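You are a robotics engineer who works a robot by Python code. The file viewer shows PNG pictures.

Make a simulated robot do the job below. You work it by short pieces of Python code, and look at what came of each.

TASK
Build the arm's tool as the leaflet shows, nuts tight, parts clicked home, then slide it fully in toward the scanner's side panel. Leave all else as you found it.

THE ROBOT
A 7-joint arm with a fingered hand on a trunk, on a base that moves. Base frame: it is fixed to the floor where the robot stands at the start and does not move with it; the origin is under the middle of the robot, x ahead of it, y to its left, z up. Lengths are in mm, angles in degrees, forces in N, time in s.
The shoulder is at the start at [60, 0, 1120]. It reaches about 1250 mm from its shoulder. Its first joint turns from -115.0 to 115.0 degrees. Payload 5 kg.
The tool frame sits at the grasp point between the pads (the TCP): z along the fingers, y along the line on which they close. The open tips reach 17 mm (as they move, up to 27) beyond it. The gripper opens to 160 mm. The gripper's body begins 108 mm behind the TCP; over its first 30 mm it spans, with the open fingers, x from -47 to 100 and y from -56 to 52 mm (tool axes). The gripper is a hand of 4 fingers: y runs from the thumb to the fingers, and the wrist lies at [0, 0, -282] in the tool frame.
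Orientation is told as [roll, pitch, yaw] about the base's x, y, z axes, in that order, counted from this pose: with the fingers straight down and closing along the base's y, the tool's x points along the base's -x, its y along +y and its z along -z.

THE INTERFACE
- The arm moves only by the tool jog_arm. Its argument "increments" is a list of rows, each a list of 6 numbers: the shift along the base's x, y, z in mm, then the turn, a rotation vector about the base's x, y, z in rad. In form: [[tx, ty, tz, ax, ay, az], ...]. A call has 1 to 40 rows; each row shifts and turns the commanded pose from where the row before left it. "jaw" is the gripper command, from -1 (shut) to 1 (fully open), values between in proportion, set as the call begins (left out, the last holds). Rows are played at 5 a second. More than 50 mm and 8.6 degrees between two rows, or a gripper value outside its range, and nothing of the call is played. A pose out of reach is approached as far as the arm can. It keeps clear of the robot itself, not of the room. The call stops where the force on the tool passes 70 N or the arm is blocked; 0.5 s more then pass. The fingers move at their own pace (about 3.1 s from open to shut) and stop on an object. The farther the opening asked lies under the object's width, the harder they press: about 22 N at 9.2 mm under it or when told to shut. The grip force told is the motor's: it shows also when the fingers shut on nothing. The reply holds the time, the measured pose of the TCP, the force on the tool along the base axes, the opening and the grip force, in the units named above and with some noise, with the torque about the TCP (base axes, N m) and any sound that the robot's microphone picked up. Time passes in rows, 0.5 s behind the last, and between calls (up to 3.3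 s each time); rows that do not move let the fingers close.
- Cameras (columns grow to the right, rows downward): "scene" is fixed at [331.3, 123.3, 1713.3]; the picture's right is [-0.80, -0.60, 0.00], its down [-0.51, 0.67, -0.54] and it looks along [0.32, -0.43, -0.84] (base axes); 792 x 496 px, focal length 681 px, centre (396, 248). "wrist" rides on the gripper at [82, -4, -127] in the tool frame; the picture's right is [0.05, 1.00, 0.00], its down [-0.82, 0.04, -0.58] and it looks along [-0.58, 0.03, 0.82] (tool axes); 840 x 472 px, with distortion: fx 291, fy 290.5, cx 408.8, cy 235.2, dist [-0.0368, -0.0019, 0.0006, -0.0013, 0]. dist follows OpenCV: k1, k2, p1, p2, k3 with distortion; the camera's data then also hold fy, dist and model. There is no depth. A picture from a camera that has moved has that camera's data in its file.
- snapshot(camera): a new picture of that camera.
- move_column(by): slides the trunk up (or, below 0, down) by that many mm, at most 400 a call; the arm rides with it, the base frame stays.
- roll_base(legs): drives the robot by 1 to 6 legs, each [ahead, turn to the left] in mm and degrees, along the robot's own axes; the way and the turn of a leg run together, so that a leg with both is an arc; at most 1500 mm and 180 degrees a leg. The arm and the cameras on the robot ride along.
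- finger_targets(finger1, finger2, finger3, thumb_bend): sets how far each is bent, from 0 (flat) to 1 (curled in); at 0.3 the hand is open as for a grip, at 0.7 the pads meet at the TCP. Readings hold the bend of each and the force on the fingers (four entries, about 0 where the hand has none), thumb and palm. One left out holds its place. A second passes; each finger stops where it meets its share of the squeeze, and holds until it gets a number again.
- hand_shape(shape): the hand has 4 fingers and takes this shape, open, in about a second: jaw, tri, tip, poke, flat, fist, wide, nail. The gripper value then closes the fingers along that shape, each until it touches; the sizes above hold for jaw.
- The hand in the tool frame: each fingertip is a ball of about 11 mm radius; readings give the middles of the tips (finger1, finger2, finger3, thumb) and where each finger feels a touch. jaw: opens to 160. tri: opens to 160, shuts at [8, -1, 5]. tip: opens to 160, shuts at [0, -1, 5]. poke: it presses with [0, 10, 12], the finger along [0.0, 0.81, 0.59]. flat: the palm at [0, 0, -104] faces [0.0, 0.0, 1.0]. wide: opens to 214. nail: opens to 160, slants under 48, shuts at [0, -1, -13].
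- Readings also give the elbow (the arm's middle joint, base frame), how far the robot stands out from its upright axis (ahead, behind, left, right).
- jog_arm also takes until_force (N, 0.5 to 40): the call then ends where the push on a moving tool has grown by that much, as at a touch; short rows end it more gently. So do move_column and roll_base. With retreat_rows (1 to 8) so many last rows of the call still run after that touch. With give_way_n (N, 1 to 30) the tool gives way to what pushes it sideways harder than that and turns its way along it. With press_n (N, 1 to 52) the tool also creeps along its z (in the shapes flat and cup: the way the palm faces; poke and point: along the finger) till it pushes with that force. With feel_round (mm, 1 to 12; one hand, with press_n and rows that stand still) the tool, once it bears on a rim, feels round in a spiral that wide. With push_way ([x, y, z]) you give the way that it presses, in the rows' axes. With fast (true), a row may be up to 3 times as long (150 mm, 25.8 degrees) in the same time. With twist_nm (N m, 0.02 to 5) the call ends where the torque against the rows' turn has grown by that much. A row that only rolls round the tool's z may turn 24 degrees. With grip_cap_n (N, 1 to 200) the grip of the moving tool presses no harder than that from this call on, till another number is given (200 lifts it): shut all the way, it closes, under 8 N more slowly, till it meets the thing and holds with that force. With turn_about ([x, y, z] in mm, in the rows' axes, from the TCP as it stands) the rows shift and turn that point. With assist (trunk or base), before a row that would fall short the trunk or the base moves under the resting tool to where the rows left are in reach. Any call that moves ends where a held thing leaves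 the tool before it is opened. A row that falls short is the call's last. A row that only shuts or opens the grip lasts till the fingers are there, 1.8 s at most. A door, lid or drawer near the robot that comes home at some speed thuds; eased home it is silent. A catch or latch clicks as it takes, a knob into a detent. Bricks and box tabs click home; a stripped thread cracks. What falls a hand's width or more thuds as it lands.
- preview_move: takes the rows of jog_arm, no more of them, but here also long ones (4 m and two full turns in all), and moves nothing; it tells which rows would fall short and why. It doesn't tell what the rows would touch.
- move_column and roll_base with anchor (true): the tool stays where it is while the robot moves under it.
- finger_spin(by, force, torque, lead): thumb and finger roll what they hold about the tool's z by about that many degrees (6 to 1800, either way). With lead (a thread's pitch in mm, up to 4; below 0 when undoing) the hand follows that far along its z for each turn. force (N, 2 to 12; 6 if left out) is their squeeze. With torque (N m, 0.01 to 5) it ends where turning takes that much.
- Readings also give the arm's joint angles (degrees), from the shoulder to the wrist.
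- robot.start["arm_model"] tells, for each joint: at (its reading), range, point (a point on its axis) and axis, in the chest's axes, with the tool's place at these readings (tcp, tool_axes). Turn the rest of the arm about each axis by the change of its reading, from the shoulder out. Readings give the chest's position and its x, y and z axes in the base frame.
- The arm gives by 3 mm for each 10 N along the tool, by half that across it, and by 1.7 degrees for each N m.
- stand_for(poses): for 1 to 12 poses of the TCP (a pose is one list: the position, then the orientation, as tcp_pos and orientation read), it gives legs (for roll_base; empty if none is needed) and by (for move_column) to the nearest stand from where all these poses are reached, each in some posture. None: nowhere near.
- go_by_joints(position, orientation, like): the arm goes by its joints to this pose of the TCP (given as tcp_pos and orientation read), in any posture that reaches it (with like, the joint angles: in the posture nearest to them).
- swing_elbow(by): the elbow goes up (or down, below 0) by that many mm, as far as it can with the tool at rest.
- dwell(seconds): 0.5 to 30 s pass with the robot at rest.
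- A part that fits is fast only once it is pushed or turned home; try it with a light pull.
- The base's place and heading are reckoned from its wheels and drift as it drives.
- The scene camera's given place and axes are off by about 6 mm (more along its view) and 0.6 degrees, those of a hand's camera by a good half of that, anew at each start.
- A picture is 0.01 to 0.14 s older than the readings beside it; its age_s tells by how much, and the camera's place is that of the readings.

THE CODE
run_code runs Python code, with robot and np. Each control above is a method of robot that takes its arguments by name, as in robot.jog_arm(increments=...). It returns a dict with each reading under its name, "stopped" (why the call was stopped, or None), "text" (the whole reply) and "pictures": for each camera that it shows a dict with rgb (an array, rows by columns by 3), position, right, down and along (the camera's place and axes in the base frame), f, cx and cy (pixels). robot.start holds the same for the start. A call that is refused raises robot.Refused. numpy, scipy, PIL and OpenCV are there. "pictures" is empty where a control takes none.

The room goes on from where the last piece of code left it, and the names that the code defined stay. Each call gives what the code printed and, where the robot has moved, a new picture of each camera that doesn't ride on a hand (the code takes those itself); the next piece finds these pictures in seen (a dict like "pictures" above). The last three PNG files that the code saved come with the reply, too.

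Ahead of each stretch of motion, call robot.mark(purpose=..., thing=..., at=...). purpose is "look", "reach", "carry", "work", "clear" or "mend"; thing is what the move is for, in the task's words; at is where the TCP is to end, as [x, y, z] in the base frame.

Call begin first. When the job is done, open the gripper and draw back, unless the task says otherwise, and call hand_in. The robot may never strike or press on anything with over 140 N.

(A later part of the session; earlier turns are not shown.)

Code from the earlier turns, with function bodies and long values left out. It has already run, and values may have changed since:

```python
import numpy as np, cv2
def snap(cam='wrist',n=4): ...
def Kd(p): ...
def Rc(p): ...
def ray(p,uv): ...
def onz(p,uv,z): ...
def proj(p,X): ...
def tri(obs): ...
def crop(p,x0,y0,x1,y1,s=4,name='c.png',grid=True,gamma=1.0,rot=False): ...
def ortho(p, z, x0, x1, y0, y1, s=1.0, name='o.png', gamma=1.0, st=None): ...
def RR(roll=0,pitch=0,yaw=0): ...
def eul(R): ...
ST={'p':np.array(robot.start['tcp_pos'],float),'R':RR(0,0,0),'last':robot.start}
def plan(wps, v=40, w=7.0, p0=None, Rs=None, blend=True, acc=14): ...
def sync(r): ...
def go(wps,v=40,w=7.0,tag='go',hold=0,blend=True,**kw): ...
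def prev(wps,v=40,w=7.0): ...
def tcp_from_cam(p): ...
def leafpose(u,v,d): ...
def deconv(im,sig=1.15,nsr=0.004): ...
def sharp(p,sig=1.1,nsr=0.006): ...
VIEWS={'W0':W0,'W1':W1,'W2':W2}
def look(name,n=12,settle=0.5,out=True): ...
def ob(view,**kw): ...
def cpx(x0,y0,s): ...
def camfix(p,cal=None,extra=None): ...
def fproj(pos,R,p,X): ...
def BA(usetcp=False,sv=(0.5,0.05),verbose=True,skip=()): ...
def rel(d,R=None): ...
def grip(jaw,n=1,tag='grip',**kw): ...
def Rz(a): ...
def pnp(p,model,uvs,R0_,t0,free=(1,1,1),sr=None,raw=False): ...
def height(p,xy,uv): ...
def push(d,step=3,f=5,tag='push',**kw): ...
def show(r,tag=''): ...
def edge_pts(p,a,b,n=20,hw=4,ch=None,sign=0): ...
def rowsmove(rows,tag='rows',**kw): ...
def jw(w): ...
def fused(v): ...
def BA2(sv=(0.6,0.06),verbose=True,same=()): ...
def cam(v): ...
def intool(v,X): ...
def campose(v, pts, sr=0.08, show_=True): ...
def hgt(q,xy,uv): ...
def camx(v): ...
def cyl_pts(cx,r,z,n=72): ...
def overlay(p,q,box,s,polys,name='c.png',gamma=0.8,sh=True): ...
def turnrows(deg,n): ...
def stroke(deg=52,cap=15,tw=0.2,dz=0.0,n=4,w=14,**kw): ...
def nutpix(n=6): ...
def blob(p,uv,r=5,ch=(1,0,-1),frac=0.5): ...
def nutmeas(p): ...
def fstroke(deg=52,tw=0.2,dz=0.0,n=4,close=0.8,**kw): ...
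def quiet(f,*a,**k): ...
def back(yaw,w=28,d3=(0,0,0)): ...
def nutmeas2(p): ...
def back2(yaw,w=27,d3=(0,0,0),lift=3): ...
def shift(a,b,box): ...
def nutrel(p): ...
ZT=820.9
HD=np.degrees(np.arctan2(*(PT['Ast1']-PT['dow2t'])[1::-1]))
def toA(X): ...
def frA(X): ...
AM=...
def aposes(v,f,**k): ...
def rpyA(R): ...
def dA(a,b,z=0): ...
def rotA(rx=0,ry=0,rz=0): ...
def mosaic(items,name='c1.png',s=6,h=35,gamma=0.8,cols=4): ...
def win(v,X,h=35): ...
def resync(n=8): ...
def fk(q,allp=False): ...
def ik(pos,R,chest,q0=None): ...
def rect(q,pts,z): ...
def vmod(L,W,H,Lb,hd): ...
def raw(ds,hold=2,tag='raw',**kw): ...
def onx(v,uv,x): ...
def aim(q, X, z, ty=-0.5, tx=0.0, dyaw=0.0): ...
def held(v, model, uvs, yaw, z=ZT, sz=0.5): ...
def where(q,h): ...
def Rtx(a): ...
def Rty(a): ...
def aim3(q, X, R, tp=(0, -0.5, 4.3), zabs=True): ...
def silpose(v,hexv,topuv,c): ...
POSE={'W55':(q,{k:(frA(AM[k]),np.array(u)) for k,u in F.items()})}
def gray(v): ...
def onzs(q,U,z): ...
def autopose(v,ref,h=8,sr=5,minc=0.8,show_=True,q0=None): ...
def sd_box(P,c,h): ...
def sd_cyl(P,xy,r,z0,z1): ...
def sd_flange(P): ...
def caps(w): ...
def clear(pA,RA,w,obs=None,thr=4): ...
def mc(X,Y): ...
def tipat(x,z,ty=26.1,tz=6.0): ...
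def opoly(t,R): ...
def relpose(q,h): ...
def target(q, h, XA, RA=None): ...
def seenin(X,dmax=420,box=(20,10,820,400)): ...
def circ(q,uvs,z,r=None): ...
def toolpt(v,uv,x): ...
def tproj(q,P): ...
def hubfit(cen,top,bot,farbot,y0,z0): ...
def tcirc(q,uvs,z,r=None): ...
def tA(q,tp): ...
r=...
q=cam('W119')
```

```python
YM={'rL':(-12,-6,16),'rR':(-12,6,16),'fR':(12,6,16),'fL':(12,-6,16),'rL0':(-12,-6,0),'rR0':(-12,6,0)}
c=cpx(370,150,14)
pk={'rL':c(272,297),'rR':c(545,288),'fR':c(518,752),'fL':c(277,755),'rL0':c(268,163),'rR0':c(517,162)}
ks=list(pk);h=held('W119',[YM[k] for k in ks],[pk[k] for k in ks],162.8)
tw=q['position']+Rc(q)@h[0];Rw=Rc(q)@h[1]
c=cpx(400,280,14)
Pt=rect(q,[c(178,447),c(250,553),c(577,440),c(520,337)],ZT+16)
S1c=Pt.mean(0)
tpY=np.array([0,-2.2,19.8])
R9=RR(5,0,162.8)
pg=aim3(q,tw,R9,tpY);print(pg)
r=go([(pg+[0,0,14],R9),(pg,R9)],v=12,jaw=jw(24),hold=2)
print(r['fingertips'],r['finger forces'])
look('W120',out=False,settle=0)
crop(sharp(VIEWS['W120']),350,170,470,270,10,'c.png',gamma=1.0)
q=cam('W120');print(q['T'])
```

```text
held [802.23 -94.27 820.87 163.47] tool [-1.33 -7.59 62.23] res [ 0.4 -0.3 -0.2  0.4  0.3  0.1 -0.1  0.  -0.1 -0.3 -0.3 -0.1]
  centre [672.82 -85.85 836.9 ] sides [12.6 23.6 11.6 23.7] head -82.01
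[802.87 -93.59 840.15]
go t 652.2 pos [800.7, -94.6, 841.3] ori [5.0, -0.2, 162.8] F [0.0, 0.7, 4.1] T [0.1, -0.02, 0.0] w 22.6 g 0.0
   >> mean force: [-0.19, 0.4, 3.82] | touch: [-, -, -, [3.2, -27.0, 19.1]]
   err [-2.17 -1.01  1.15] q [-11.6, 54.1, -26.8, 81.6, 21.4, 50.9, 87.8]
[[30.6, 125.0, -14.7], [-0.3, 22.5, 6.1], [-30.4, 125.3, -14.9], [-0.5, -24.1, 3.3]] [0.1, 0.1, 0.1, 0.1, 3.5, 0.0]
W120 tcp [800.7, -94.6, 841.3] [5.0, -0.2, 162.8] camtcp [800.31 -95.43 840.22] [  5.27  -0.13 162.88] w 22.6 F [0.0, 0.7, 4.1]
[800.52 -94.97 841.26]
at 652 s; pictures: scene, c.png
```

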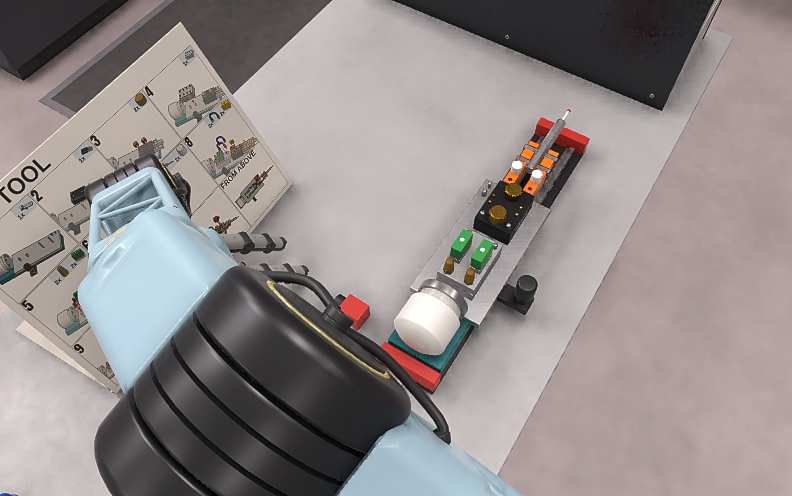

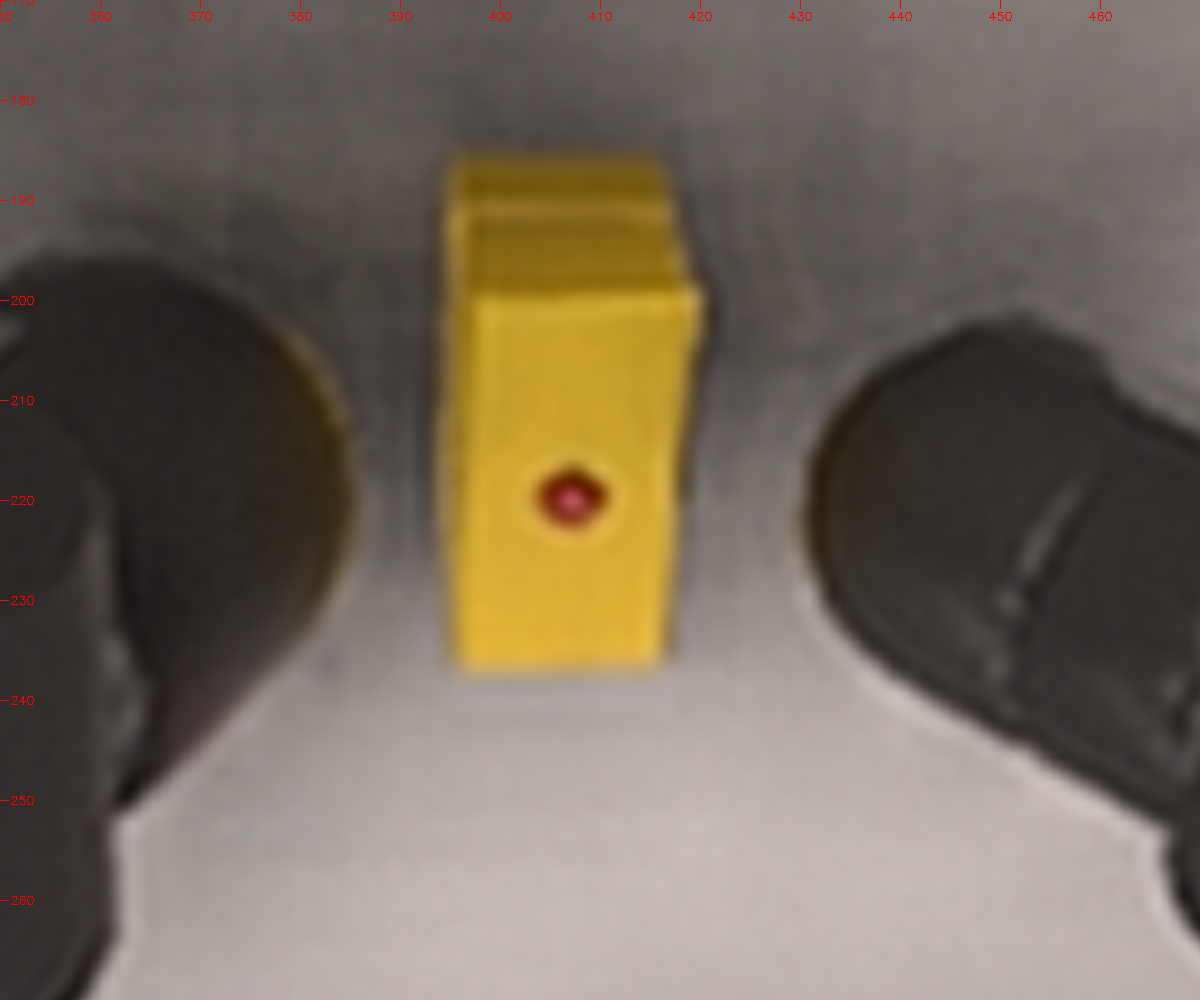

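```python
r=robot.jog_arm(increments=[[0,0,0.6,0,0,0],[0.]*6,[0.]*6,[0.]*6],jaw=-1,grip_cap_n=15);show(r);ST['p']=ST['p']+[0,0,0.6]
print(r['fingertips'],r['finger forces'])
look('W121',out=False,settle=0)
crop(sharp(VIEWS['W121']),350,170,470,270,10,'c.png',gamma=1.0)
q=cam('W121');print(q['T'])
```

```text
t 654.3 pos [801.3, -93.9, 840.5] ori [5.3, -0.1, 162.6] F [0.2, 0.3, 0.2] T [0.03, 0.0, -0.01] w 8.4 g 15.1
   >> mean force: [0.12, 0.15, 0.48] | touch: [-, [-0.3, 5.0, 5.1], -, [-0.4, -6.7, 4.7]]
[[30.1, 97.8, 2.1], [0.0, 12.6, 5.5], [-29.8, 96.9, 3.1], [-0.6, -16.3, 3.9]] [0.0, 13.4, 0.0, 0.0, 13.6, 0.0]
W121 tcp [801.3, -93.9, 840.5] [5.3, -0.1, 162.6] camtcp [802.   -94.62 839.45] [  5.44  -0.19 162.71] w 8.4 F [0.2, 0.3, 0.2]
[801.62 -94.22 840.46]
at 654 s; pictures: scene, c.png
```

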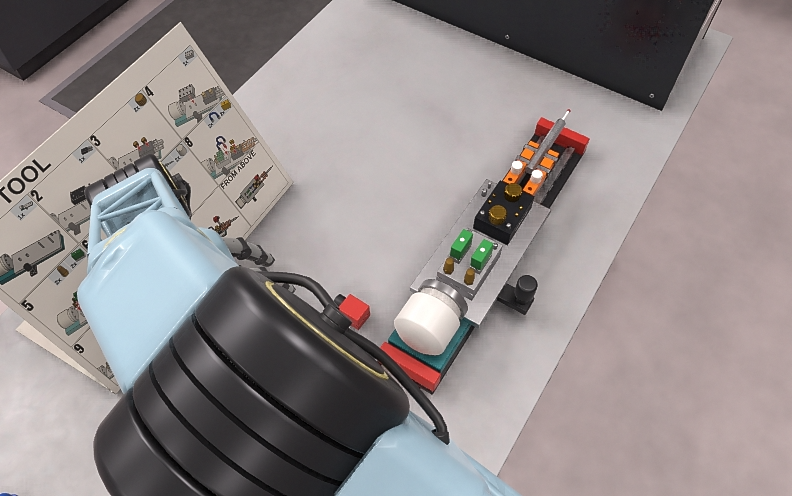

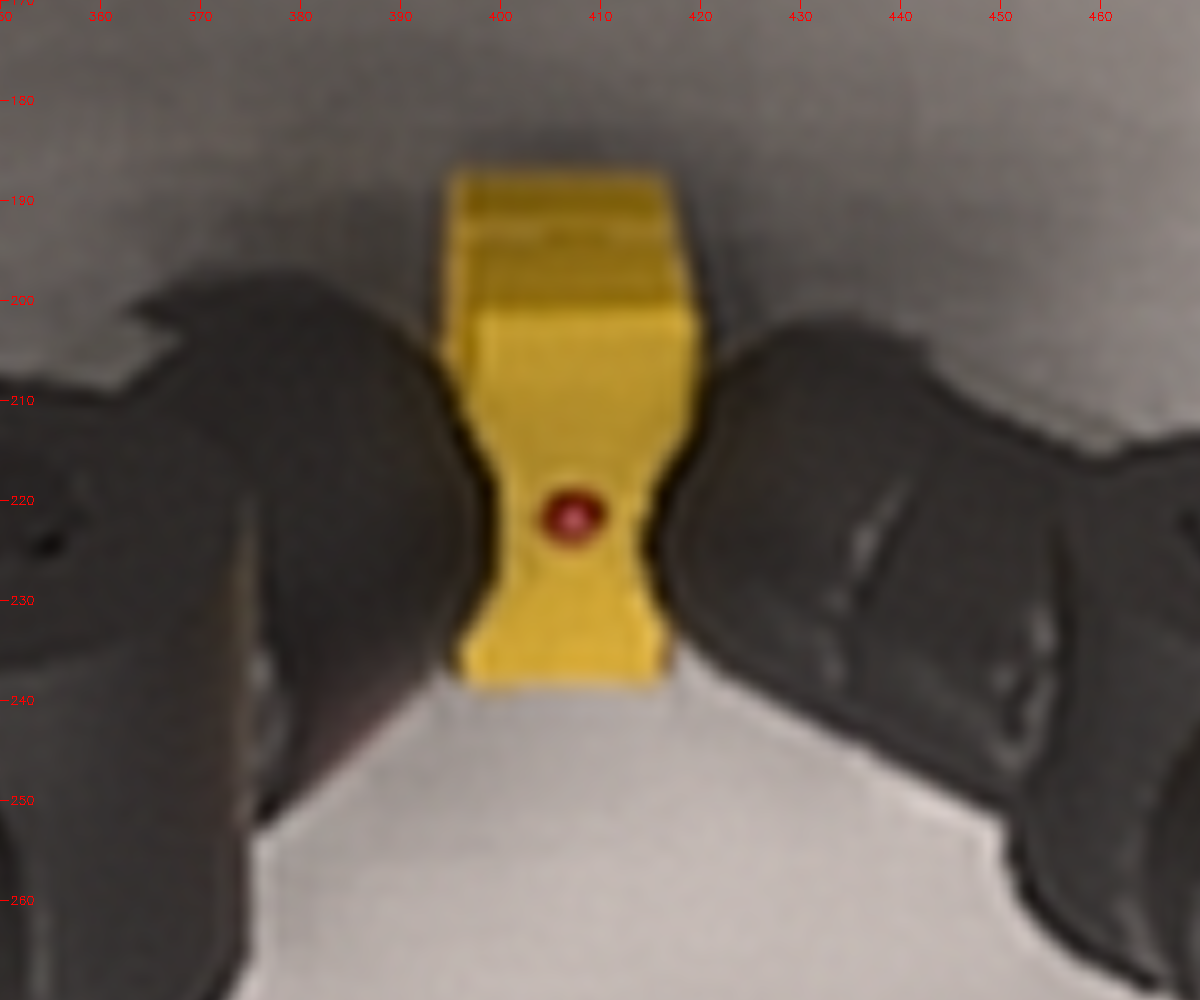

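```python
c=cpx(350,170,10)
pk={'rL':c(478,311),'rR':c(700,305),'fR':c(665,686),'fL':c(460,688),'rL0':c(452,173),'rR0':c(666,173)}
ks=list(pk);hY=held('W121',[YM[k] for k in ks],[pk[k] for k in ks],162.8)
p,R10=target(q,hY,[0.92,21.85,58],Rz(HD+180));print(p,eul(R10))
robot.mark(purpose='carry',thing='yellow sensor',at=[float(x) for x in p-[0,0,29]])
p0=ST['p'].copy()
r=go([(p0+[0,0,25],None),(p0+[-25,-25,95],RR(5,0,-203)),(np.array([690,-330,985]),RR(5,0,-245)),(p+[14,10,22],R10),(p,R10)],v=38,w=7,hold=1)
look('W122')
```

```text
held [802.23 -94.62 820.62 162.61] tool [ 0.75 -1.67 19.78] res [-0.8 -0.   0.3  0.7  0.5  0.  -0.3  0.   0.2 -0.4  0.3 -0.2]
[ 578.08 -450.37  951.09] [ 5.    0.   94.79]
go t 657.9 pos [575.6, -450.4, 950.9] ori [5.5, -0.2, 94.8] F [0.2, -0.1, -0.2] T [-0.01, -0.01, -0.02] w 8.4 g 15.4
   >> touch: [-, [-0.2, 4.6, 4.9], -, [0.5, -5.9, 3.9]]
   err [-2.48 -0.03 -0.19] q [8.7, 46.2, -44.6, 90.8, 30.8, 60.6, 113.6]
W122 tcp [575.9, -450.0, 950.8] [5.3, 0.1, 94.4] camtcp [ 575.77 -450.99  950.07] [ 5.29  0.19 94.48] w 8.4 F [0.5, 0.3, -0.1]
at 658 s; pictures: scene, w.png
```

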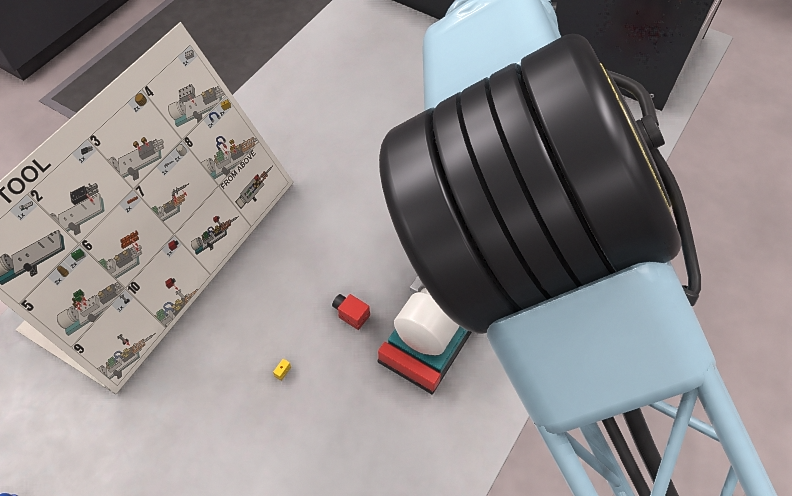

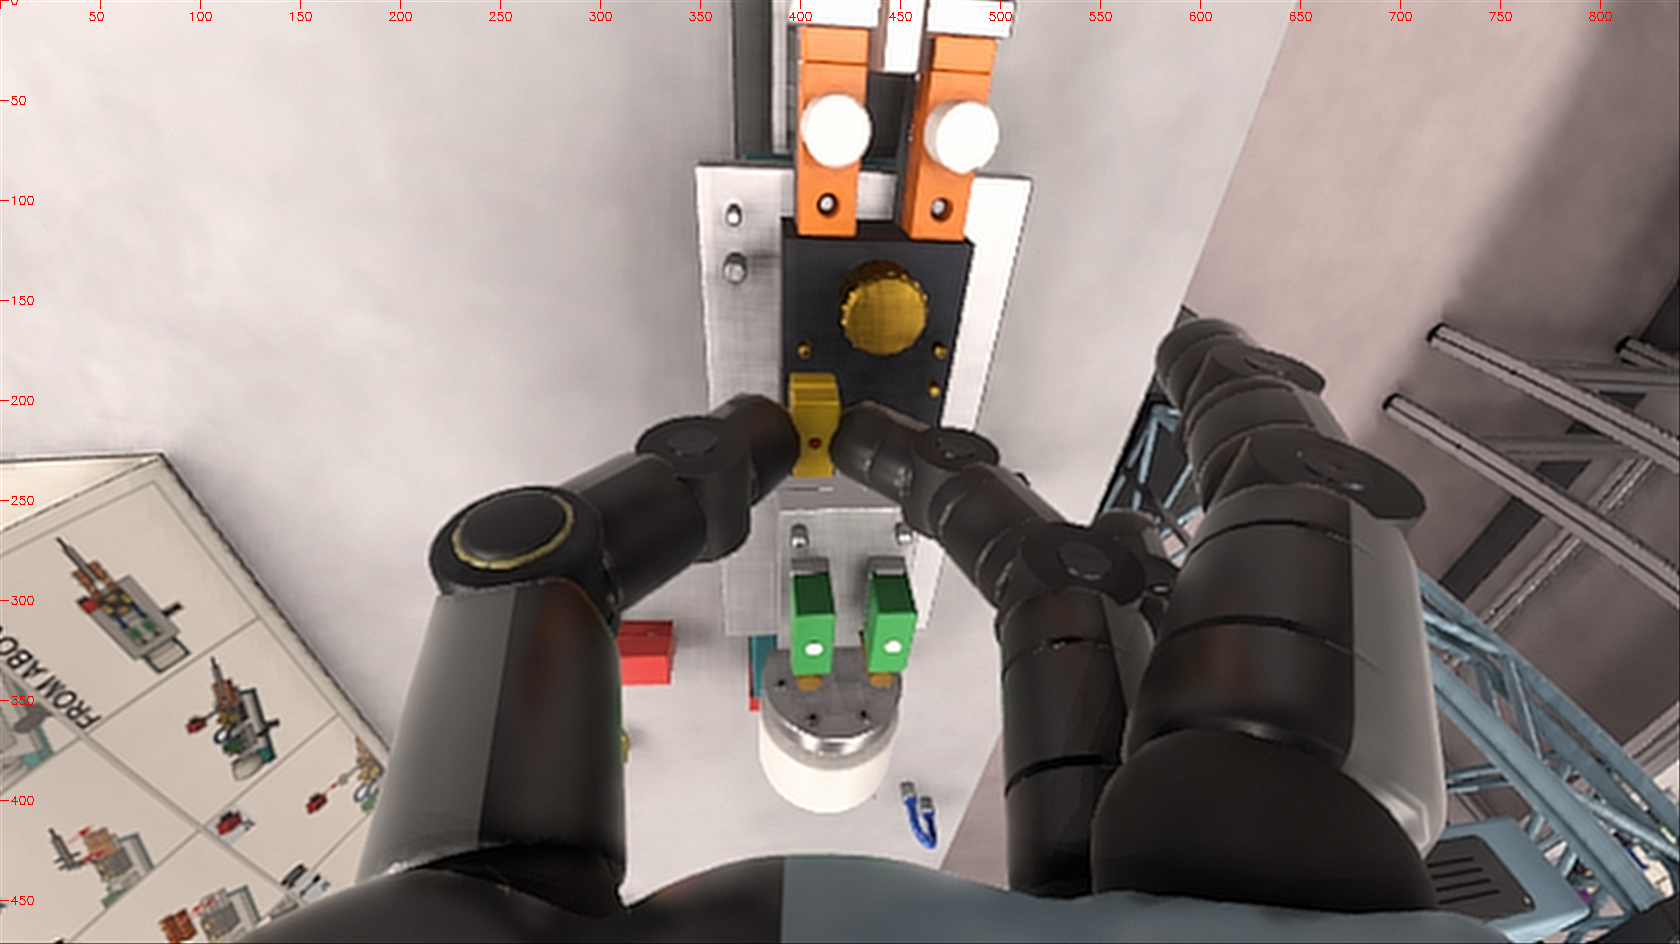

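```python
q=cam('W122')
pl=[([frA(AM[k])],(255,0,255)) for k in ['cFL','cFR','s1L','s2L','s2R','pA','pB','m_hL','m_hR','jL0','jR0']]
overlay(VIEWS['W122'],q,(335,70,530,285),7,pl,'c.png',gamma=0.85)
crop(sharp(VIEWS['W122']),350,170,470,270,10,'c1.png',gamma=0.7)
```

```text
at 658 s; pictures: c.png, c1.png
```

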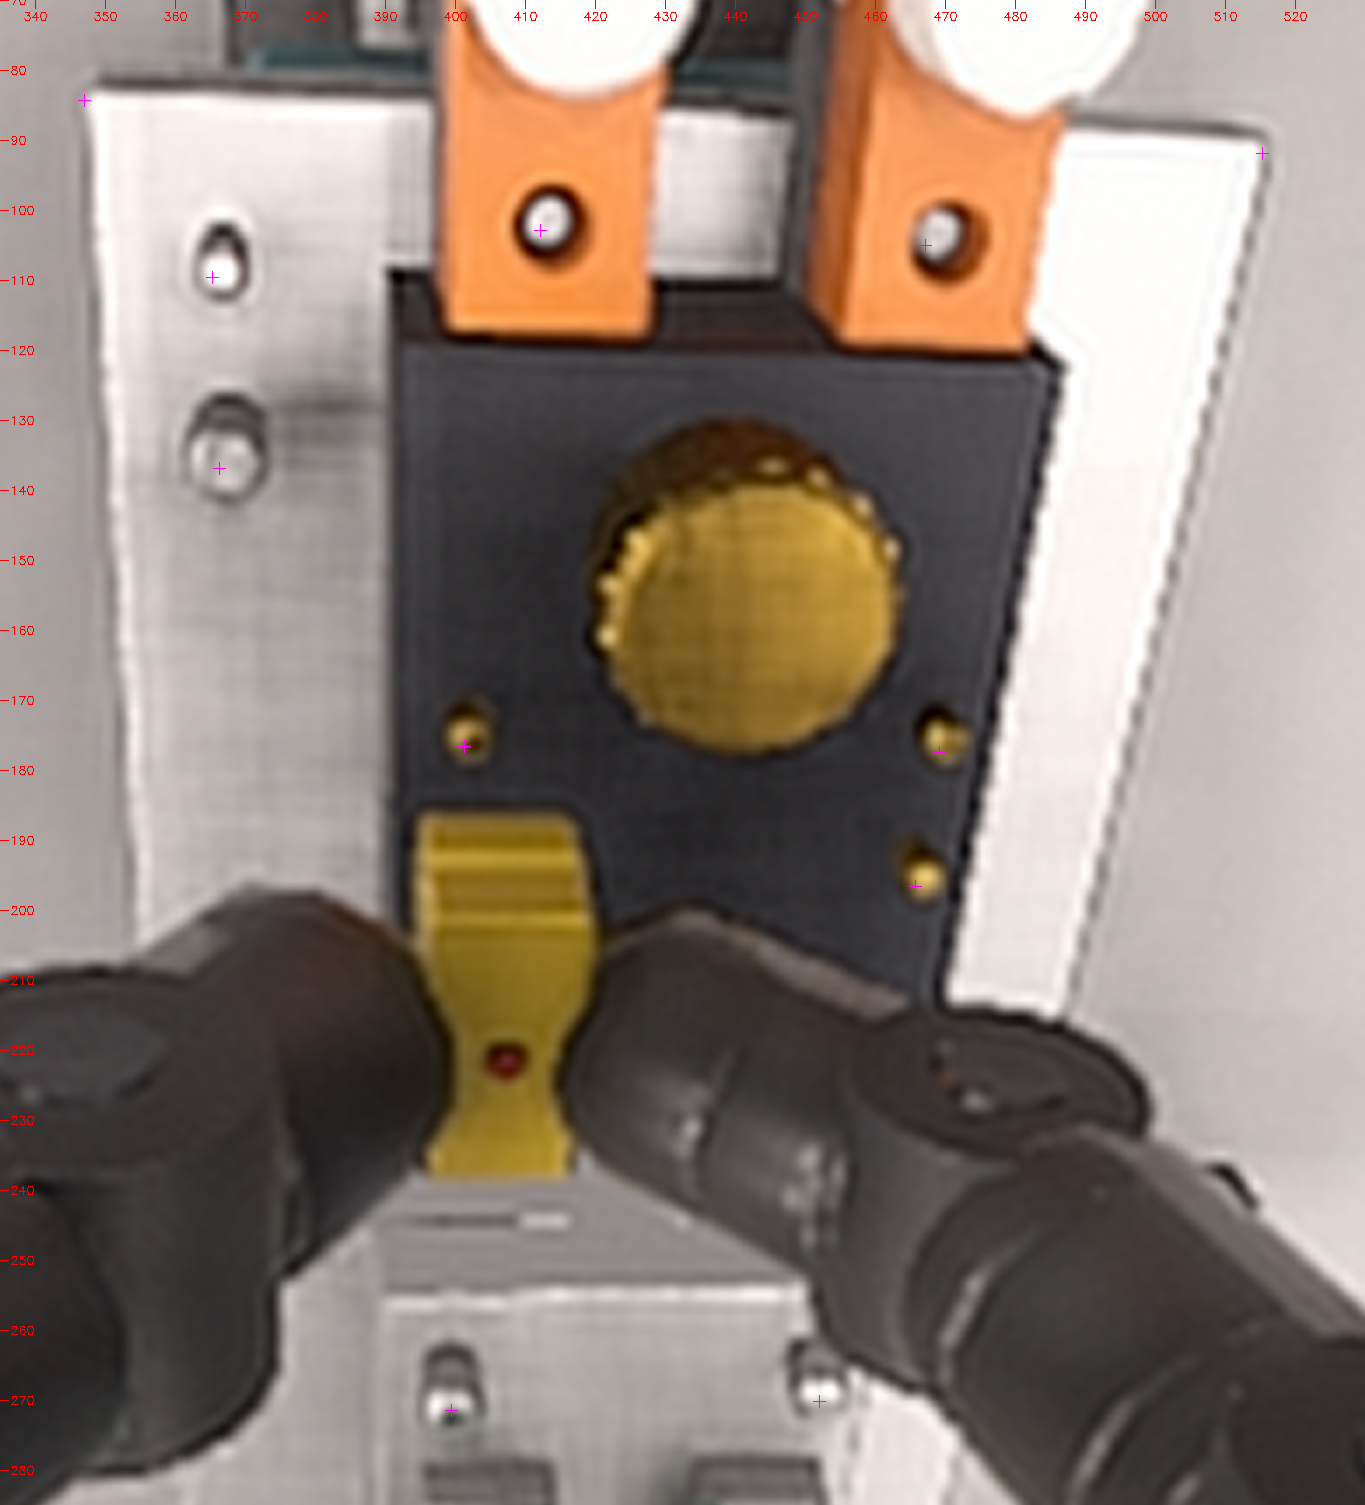

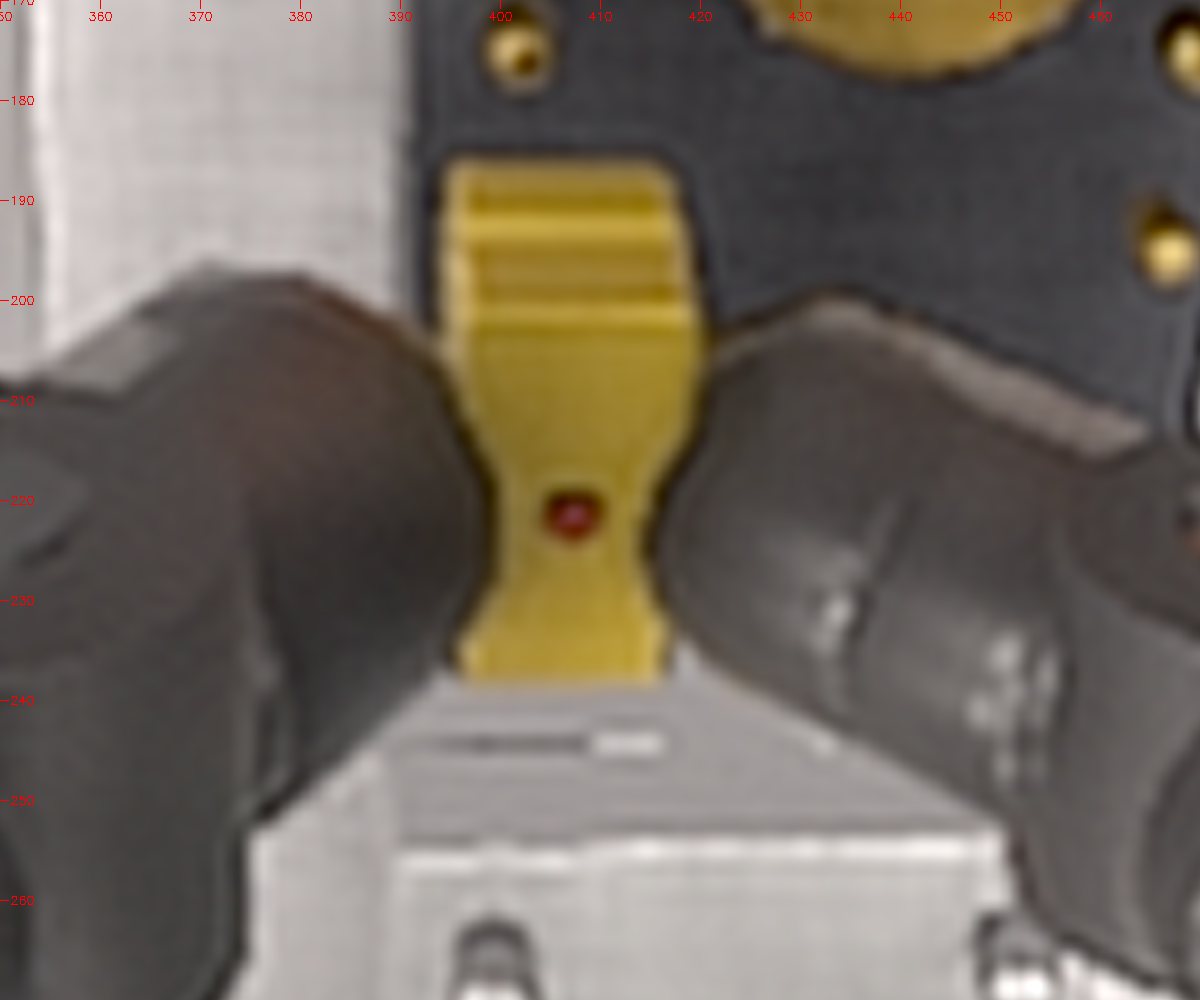

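```python
c=cpx(335,70,7)
f={'cFR':c(87,92),'cFL':c(1265,138),'pB':c(222,270),'pA':c(227,462),'jR0':c(548,219),'jL0':c(936,233),'s2R':c(468,738),'s2L':c(944,742),'s1L':c(924,880),'m_hR':c(451,1403),'m_hL':c(820,1389)}
q=aposes('W122',f)
POSE['W122']=(q,{k:(frA(AM[k]),np.array(u)) for k,u in f.items()})
x,o=where(q,hY)
for k in ['s2R','s2L','s1L']: print(k,toA(onz(q,f[k],frA([0,0,34.3])[2])))
da,db=0.92-x[0],21.9-x[1]
if max(abs(da),abs(db))<4:
    dz=38.3-x[2]
    r=go([rel(dA(da,db,dz*0.55)),rel(dA(da,db,dz))],v=9,hold=1)
    look('W123',out=False)
    q=autopose('W123','W122',minc=0.75)
    where(q,hY);print(ST['last']['touch'])
    crop(sharp(VIEWS['W123']),330,120,530,290,7,'c1.png',gamma=0.7)
```

```text
campose W122 [ 0.53  0.65  0.35  0.03  0.02 -0.01] T [ 576.34 -449.71  951.22] res [0.4 1.  0.6 0.5 0.2 0.7 0.4 0.1 0.7 0.7 0.9]
 part in A [-0.32 21.49 58.42] [ -0.07   0.27 179.78]
s2R [ 7.8  22.06 34.3 ]
s2L [  7.97 -22.07  34.3 ]
s1L [ -6.4  -22.57  34.3 ]
go t 659.5 pos [576.1, -451.8, 931.1] ori [5.4, 0.0, 94.5] F [0.7, 0.7, 0.4] T [0.01, 0.02, -0.03] w 8.4 g 14.9
   >> touch: [-, [0.7, 5.4, 4.9], -, [-0.3, -5.7, 3.2]]
   err [-2.48 -0.23  0.14] q [8.8, 47.8, -44.6, 91.3, 32.5, 59.0, 112.8]
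W123 tcp [576.3, -451.8, 931.0] [5.4, 0.0, 94.5] camtcp [ 575.53 -453.28  930.17] [ 5.35  0.13 94.55] w 8.4 F [0.0, 0.0, 0.6]
 matched ['cFR', 'cFL', 'pB', 'pA', 'jR0', 'jL0', 's2L', 'm_hR']
 campose W123 [ 0.37  0.7  -0.23  0.04  0.    0.01] T [ 576.31 -451.68  930.82] res [0.2 0.3 0.2 0.2 0.2 0.4 0.2 0.2]
 part in A [ 1.62 21.29 38.02] [ -0.01   0.19 179.88]
[None, [-0.2, 4.4, 5.2], None, [0.1, -6.0, 4.3]]
at 660 s; pictures: scene, c1.png
```

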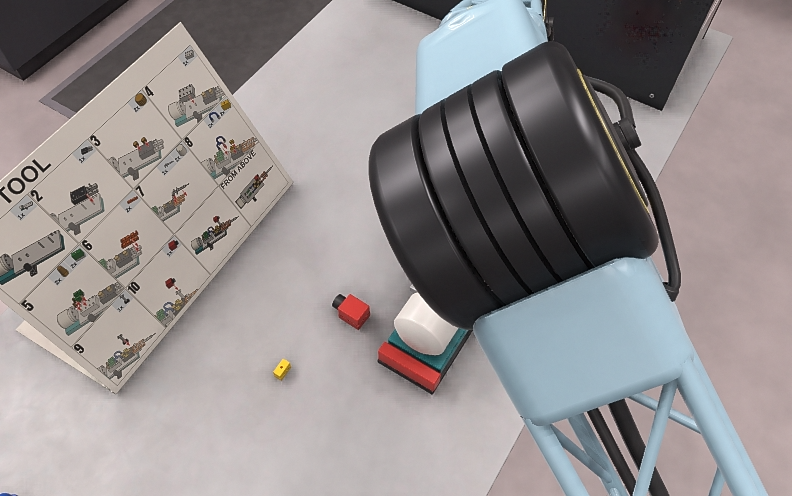

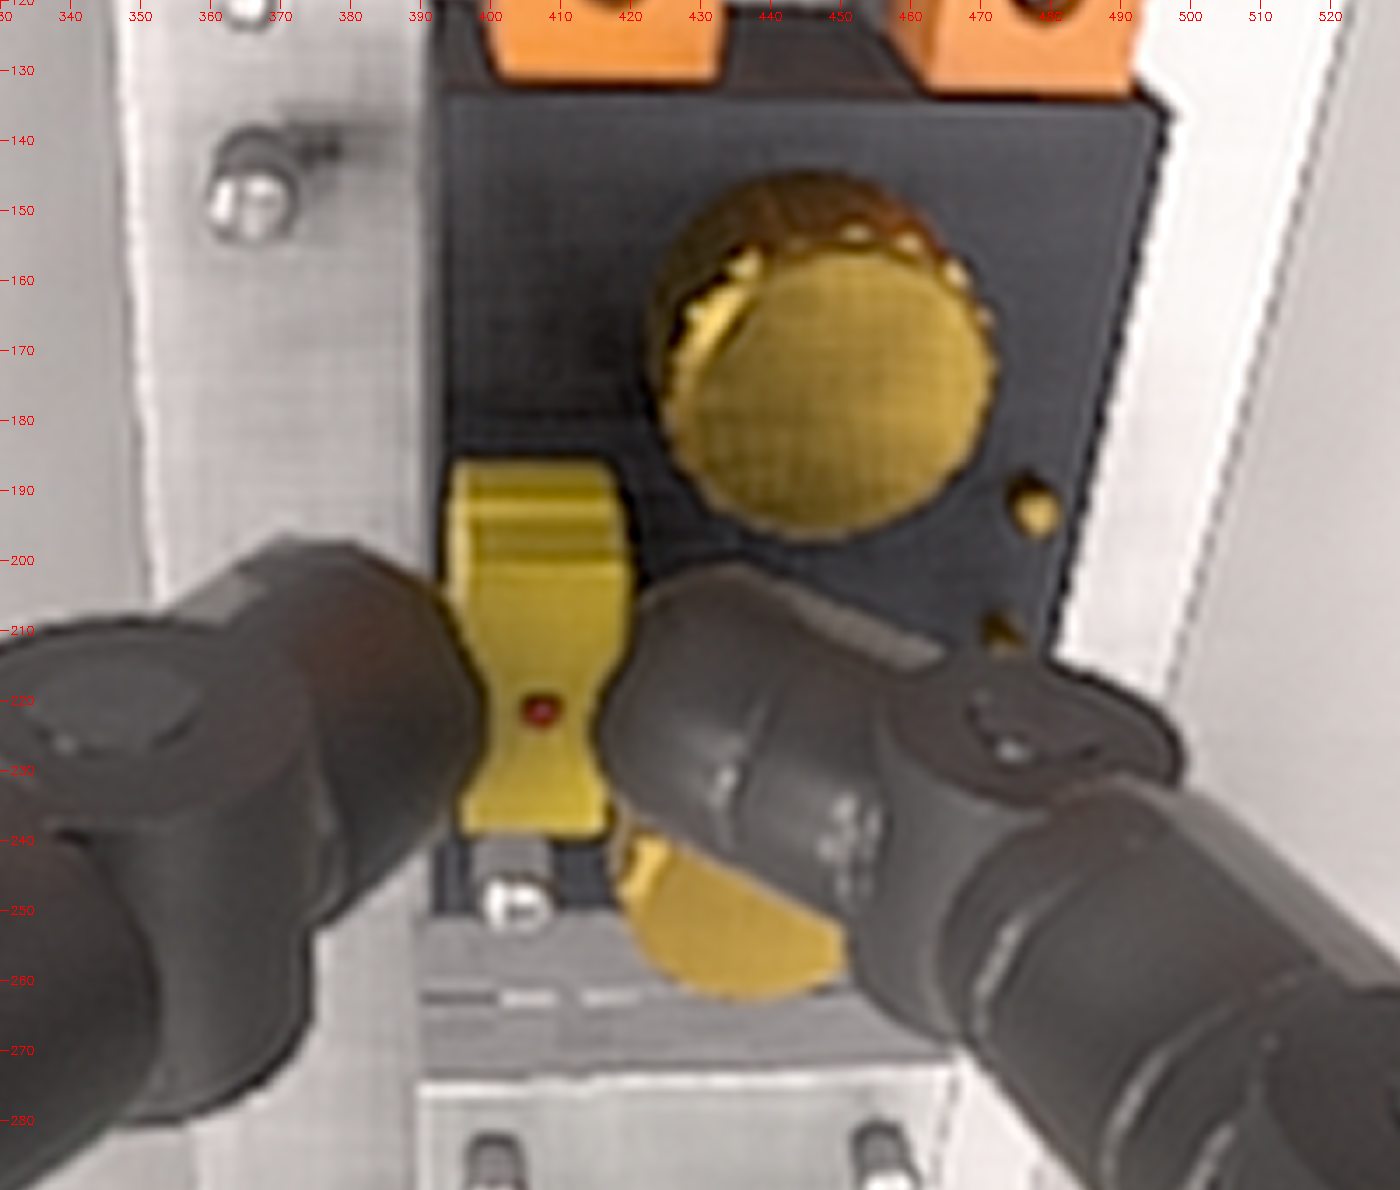

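```python
robot.mark(purpose='work',thing='yellow sensor onto its pins',at=[float(x) for x in ST['p']+dA(-0.4,0.4,-9)])
r=raw([dA(-0.45,0.4,-1.3)],hold=1)
look('W124',out=False)
q=autopose('W124','W123',minc=0.75)
where(q,hY)
```

```text
raw t 660.5 pos [577.1, -450.2, 929.7] ori [5.4, 0.0, 94.5] F [0.8, 0.3, 0.2] T [0.03, 0.0, 0.0] w 8.4 g 14.8
   >> touch: [-, [0.0, 4.9, 4.9], -, [-0.1, -5.6, 3.3]]
W124 tcp [576.9, -450.3, 929.8] [5.4, 0.0, 94.5] camtcp [ 576.43 -453.31  928.56] [ 5.26  0.19 94.56] w 8.4 F [0.4, 0.6, 0.2]
 matched ['cFR', 'cFL', 'pB', 'pA', 'jR0', 'jL0', 's2L', 'm_hR']
 campose W124 [ 0.45  0.51  0.11 -0.   -0.01 -0.01] T [ 577.17 -451.15  929.83] res [0.2 0.1 0.2 0.2 0.1 0.1 0.  0.1]
 part in A [ 1.18 22.22 37.04] [ -0.08   0.27 179.88]
at 661 s; pictures: scene
```

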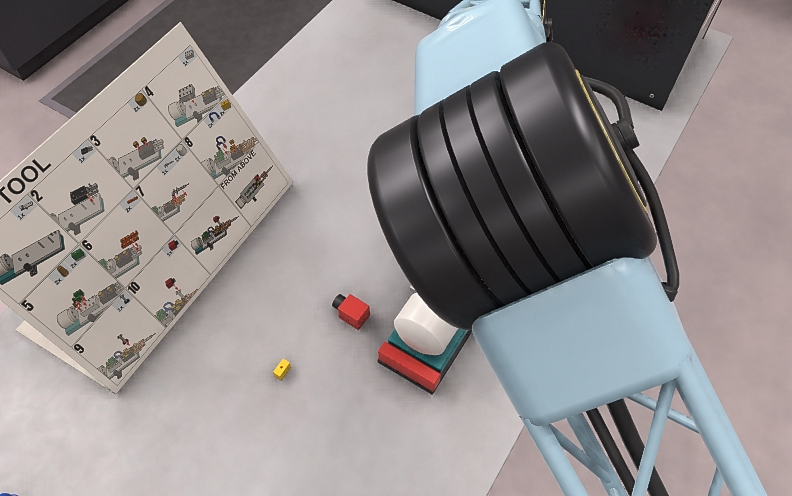

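```python
r=raw([dA(-0.35,-0.1,-0.8),[0,0,-1.2],[0,0,-1.3],[0,0,-1.3]],hold=2)
look('W125',out=False,settle=0)
q=autopose('W125','W124',minc=0.75)
where(q,hY);print(ST['last']['finger forces'])
crop(sharp(VIEWS['W125']),330,120,530,290,7,'c1.png',gamma=0.7)
```

```text
raw t 662.3 pos [577.4, -450.9, 925.1] ori [5.4, 0.0, 94.5] F [-1.6, 0.6, 0.3] T [-0.02, 0.01, 0.04] w 8.4 g 15.1
   >> mean force: [-1.12, -1.06, 0.06] | touch: [-, [0.2, 5.9, 4.2], -, [0.4, -6.3, 4.2]]
W125 tcp [577.4, -450.9, 925.1] [5.4, 0.0, 94.5] camtcp [ 575.79 -450.82  926.34] [ 5.37  0.15 94.48] w 8.4 F [-1.6, 0.6, 0.3]
 matched ['cFR', 'cFL', 'pB', 'pA', 'jR0', 'jL0', 's2L', 'm_hR']
 campose W125 [ 0.39  0.72  0.61  0.02 -0.01  0.01] T [ 577.08 -450.09  926.05] res [0.2 0.1 0.2 0.2 0.1 0.1 0.3 0.1]
 part in A [ 0.11 22.18 33.25] [ -0.02   0.22 179.84]
[0.0, 13.9, 0.0, 0.0, 13.0, 0.0]
at 662 s; pictures: scene, c1.png
```

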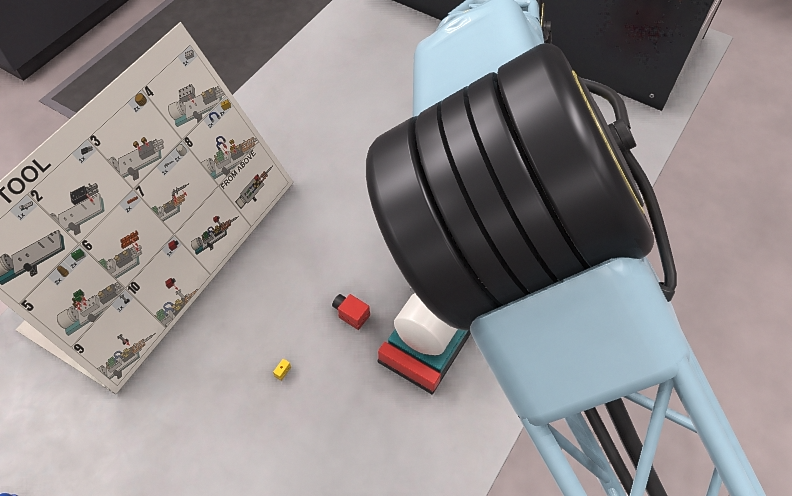

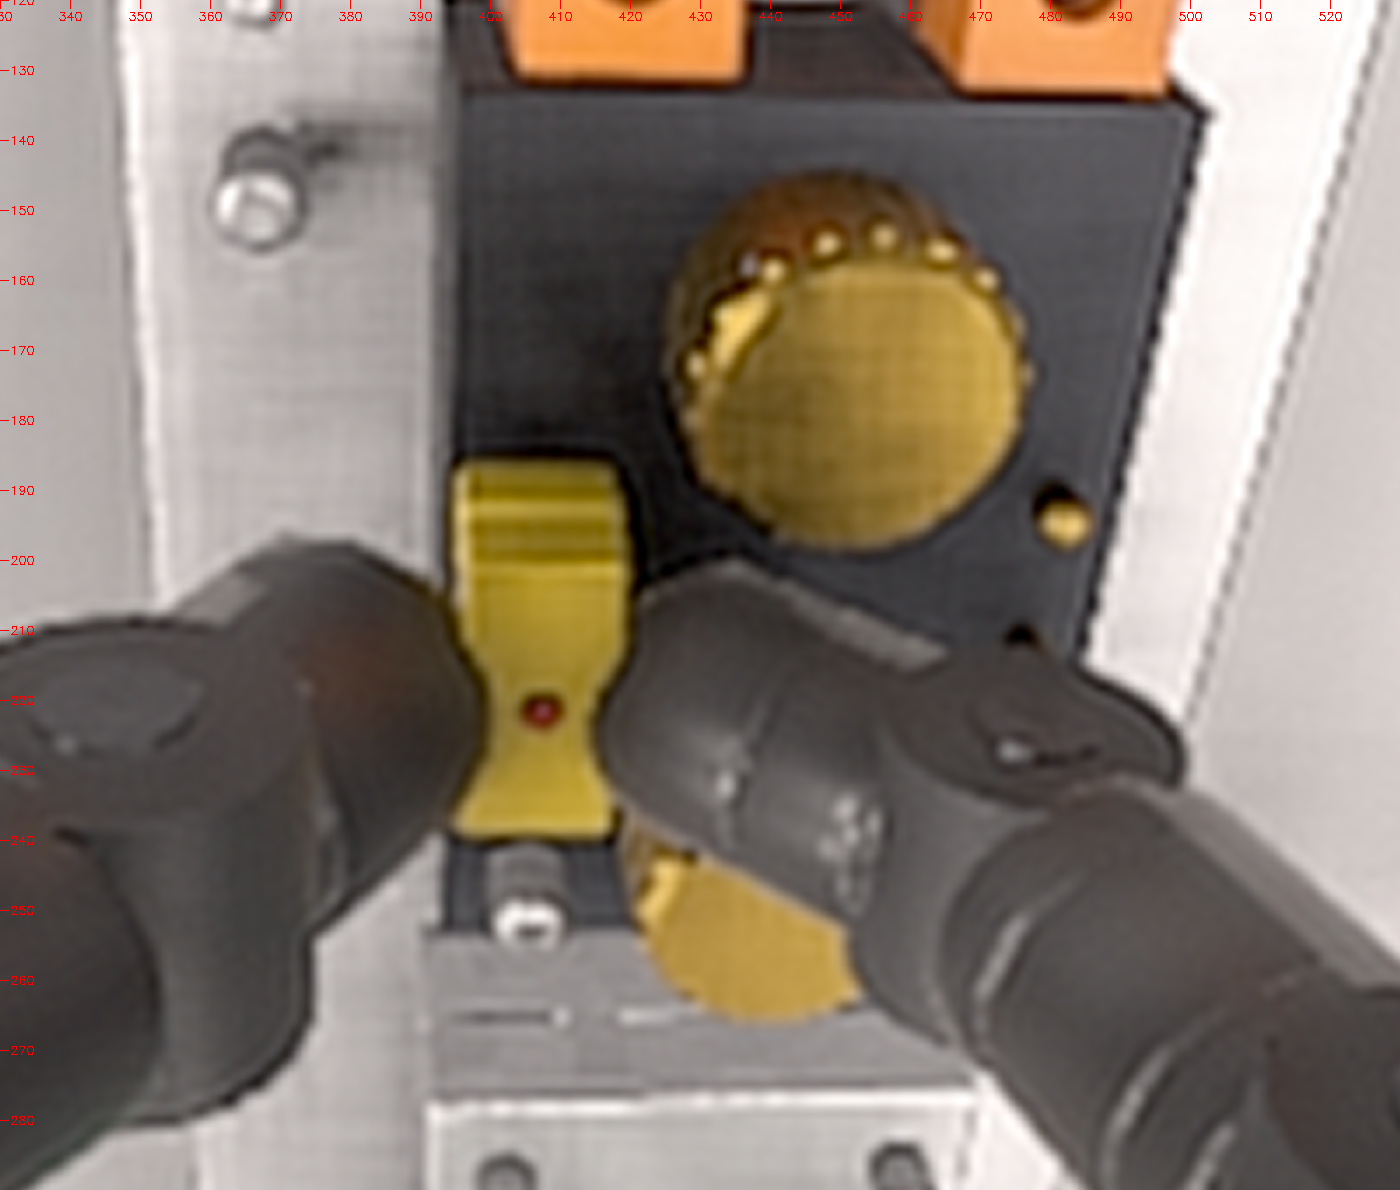

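```python
r=raw([dA(0.2,-0.2,-1.5),[0,0,-1.5],[0,0,-1.5],[0,0,-1.5],[0,0,-1.5],[0,0,-1.0]],hold=2,grip_cap_n=200)
print(r['finger forces'],r['fingertips'])
if 'snap' not in r['text'] and r['mean force'][2]<12:
    r=raw([[0,0,-1.3],[0,0,-1.3]],hold=2)
look('W126',out=False,settle=0)
q=autopose('W126','W125',minc=0.75)
where(q,hY)
crop(sharp(VIEWS['W126']),330,120,530,290,7,'c1.png',gamma=0.7)
```

```text
raw t 664.0 pos [576.7, -451.8, 920.4] ori [5.3, 0.1, 94.5] F [0.0, 0.3, 9.6] T [-0.02, 0.02, -0.02] w 7.9 g 21.8
   >> mean force: [-0.53, 0.82, 9.76] | touch: [-, [0.9, 5.8, 5.2], -, [0.3, -5.8, 4.0]] | heard: snap
[0.1, 22.2, 0.0, 0.0, 21.6, 0.1] [[30.8, 94.9, 3.5], [0.0, 12.6, 5.5], [-30.5, 95.2, 4.0], [-0.4, -15.2, 3.3]]
W126 tcp [576.7, -451.8, 920.4] [5.3, 0.1, 94.5] camtcp [ 576.   -450.97  920.43] [ 5.36  0.23 94.43] w 7.9 F [0.0, 0.3, 9.6]
 matched ['cFR', 'cFL', 'pB', 'pA', 'jR0', 'jL0', 's2L', 'm_hR']
 campose W126 [ 0.9   0.92  0.75  0.02 -0.    0.02] T [ 577.25 -450.48  921.3 ] res [0.1 0.1 0.3 0.2 0.2 0.1 0.  0. ]
 part in A [ 0.54 22.34 28.51] [ -0.05   0.32 179.83]
at 664 s; pictures: scene, c1.png
```

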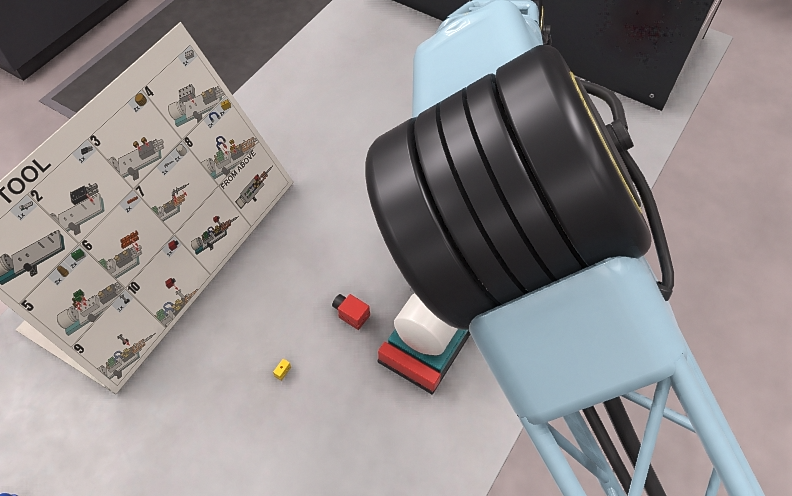

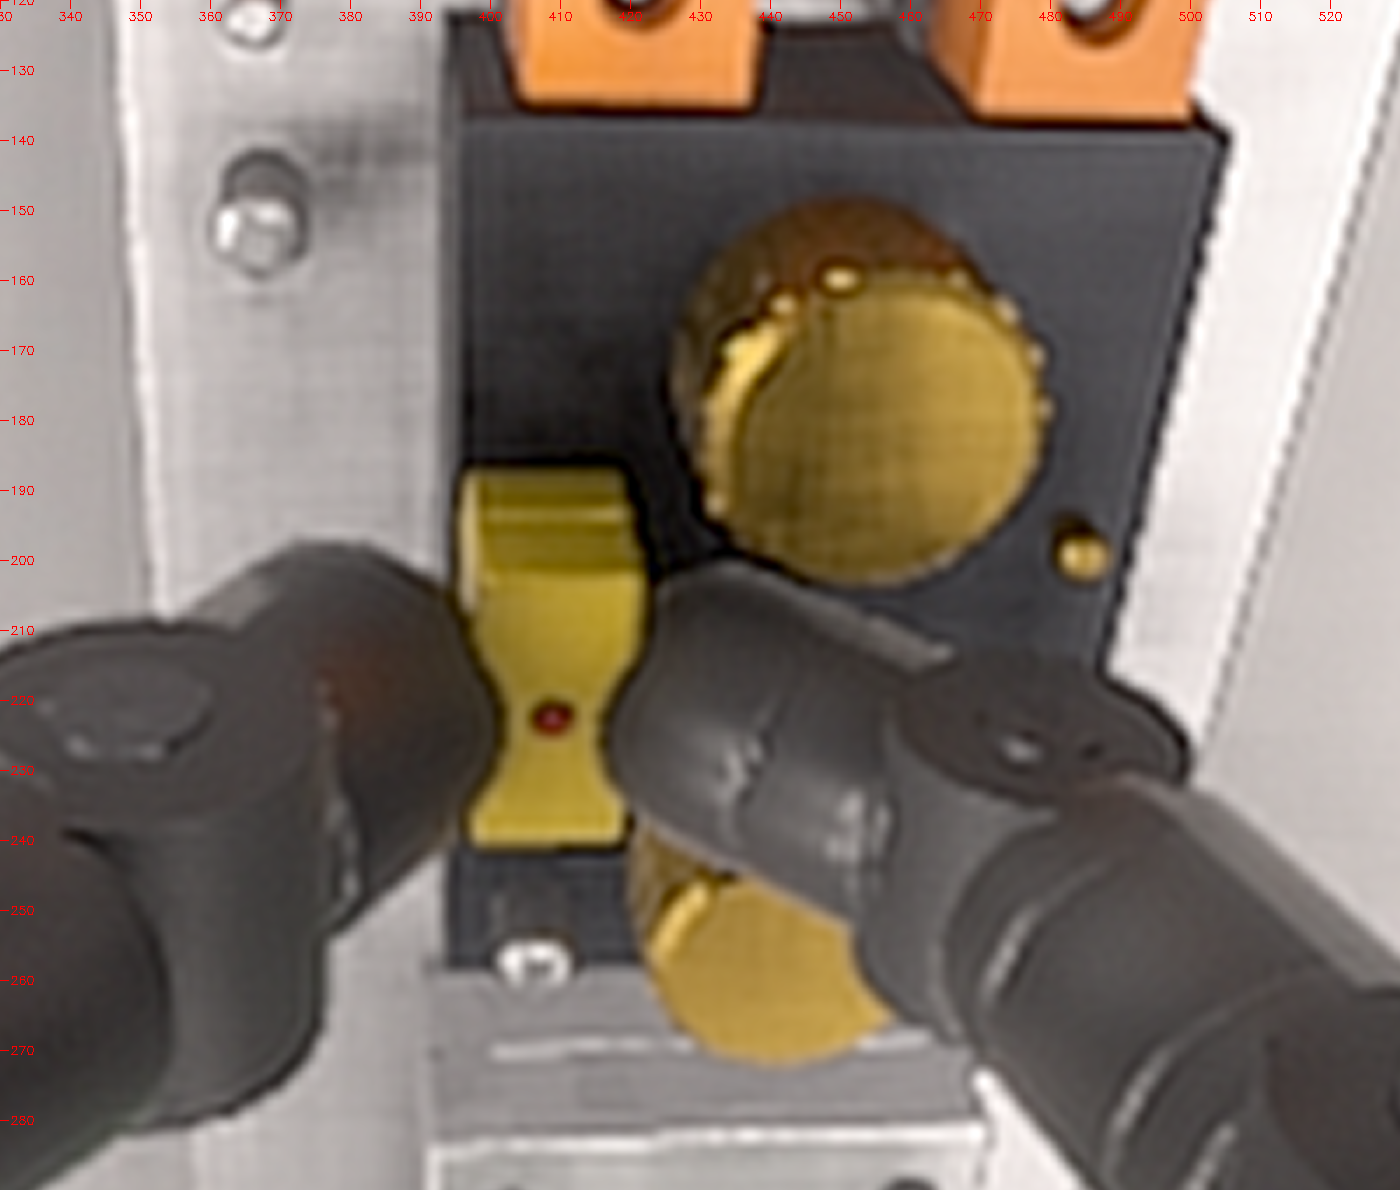

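```python
r=raw([[0,0,3.0],[0,0,2.6],[0,0,2.2]],hold=2)
if r['mean force'][2]<-1.5:
    p0=ST['p'].copy()
    robot.mark(purpose='clear',thing='yellow sensor',at=[float(x) for x in p0+[0,0,35]])
    r=grip(jw(19),n=1)
    r=go([(p0+[0,0,32],None)],v=14)
    robot.mark(purpose='reach',thing='second yellow sensor',at=[672.8,-85.9,841.0])
    R11=RR(5,0,-82)
    S1t=np.array([S1c[0],S1c[1],ZT])
    r=go([(p0+[12,15,72],RR(5,0,-255)),(np.array([630,-290,995]),RR(5,0,-175)),(np.array([668,-115,955]),RR(5,0,-100)),(S1t+[0,-2,90],R11),(S1t+[1,0,62],R11)],v=36,w=8,jaw=jw(26),hold=1)
    look('W127')
    crop(sharp(VIEWS['W127']),370,150,430,215,14,'c.png',gamma=1.2)
    q=cam('W127');print(q['T'],eul(q['TR']))
```

```text
raw t 665.2 pos [577.5, -450.7, 925.1] ori [5.4, 0.0, 94.5] F [-0.5, -1.2, -0.6] T [0.0, -0.04, -0.03] w 7.5 g 21.9
   >> mean force: [-0.24, -0.27, -0.64] | touch: [-, [-0.3, 6.2, 5.4], -, [-0.2, -5.7, 3.8]] | heard: pop
at 665 s; pictures: scene
```

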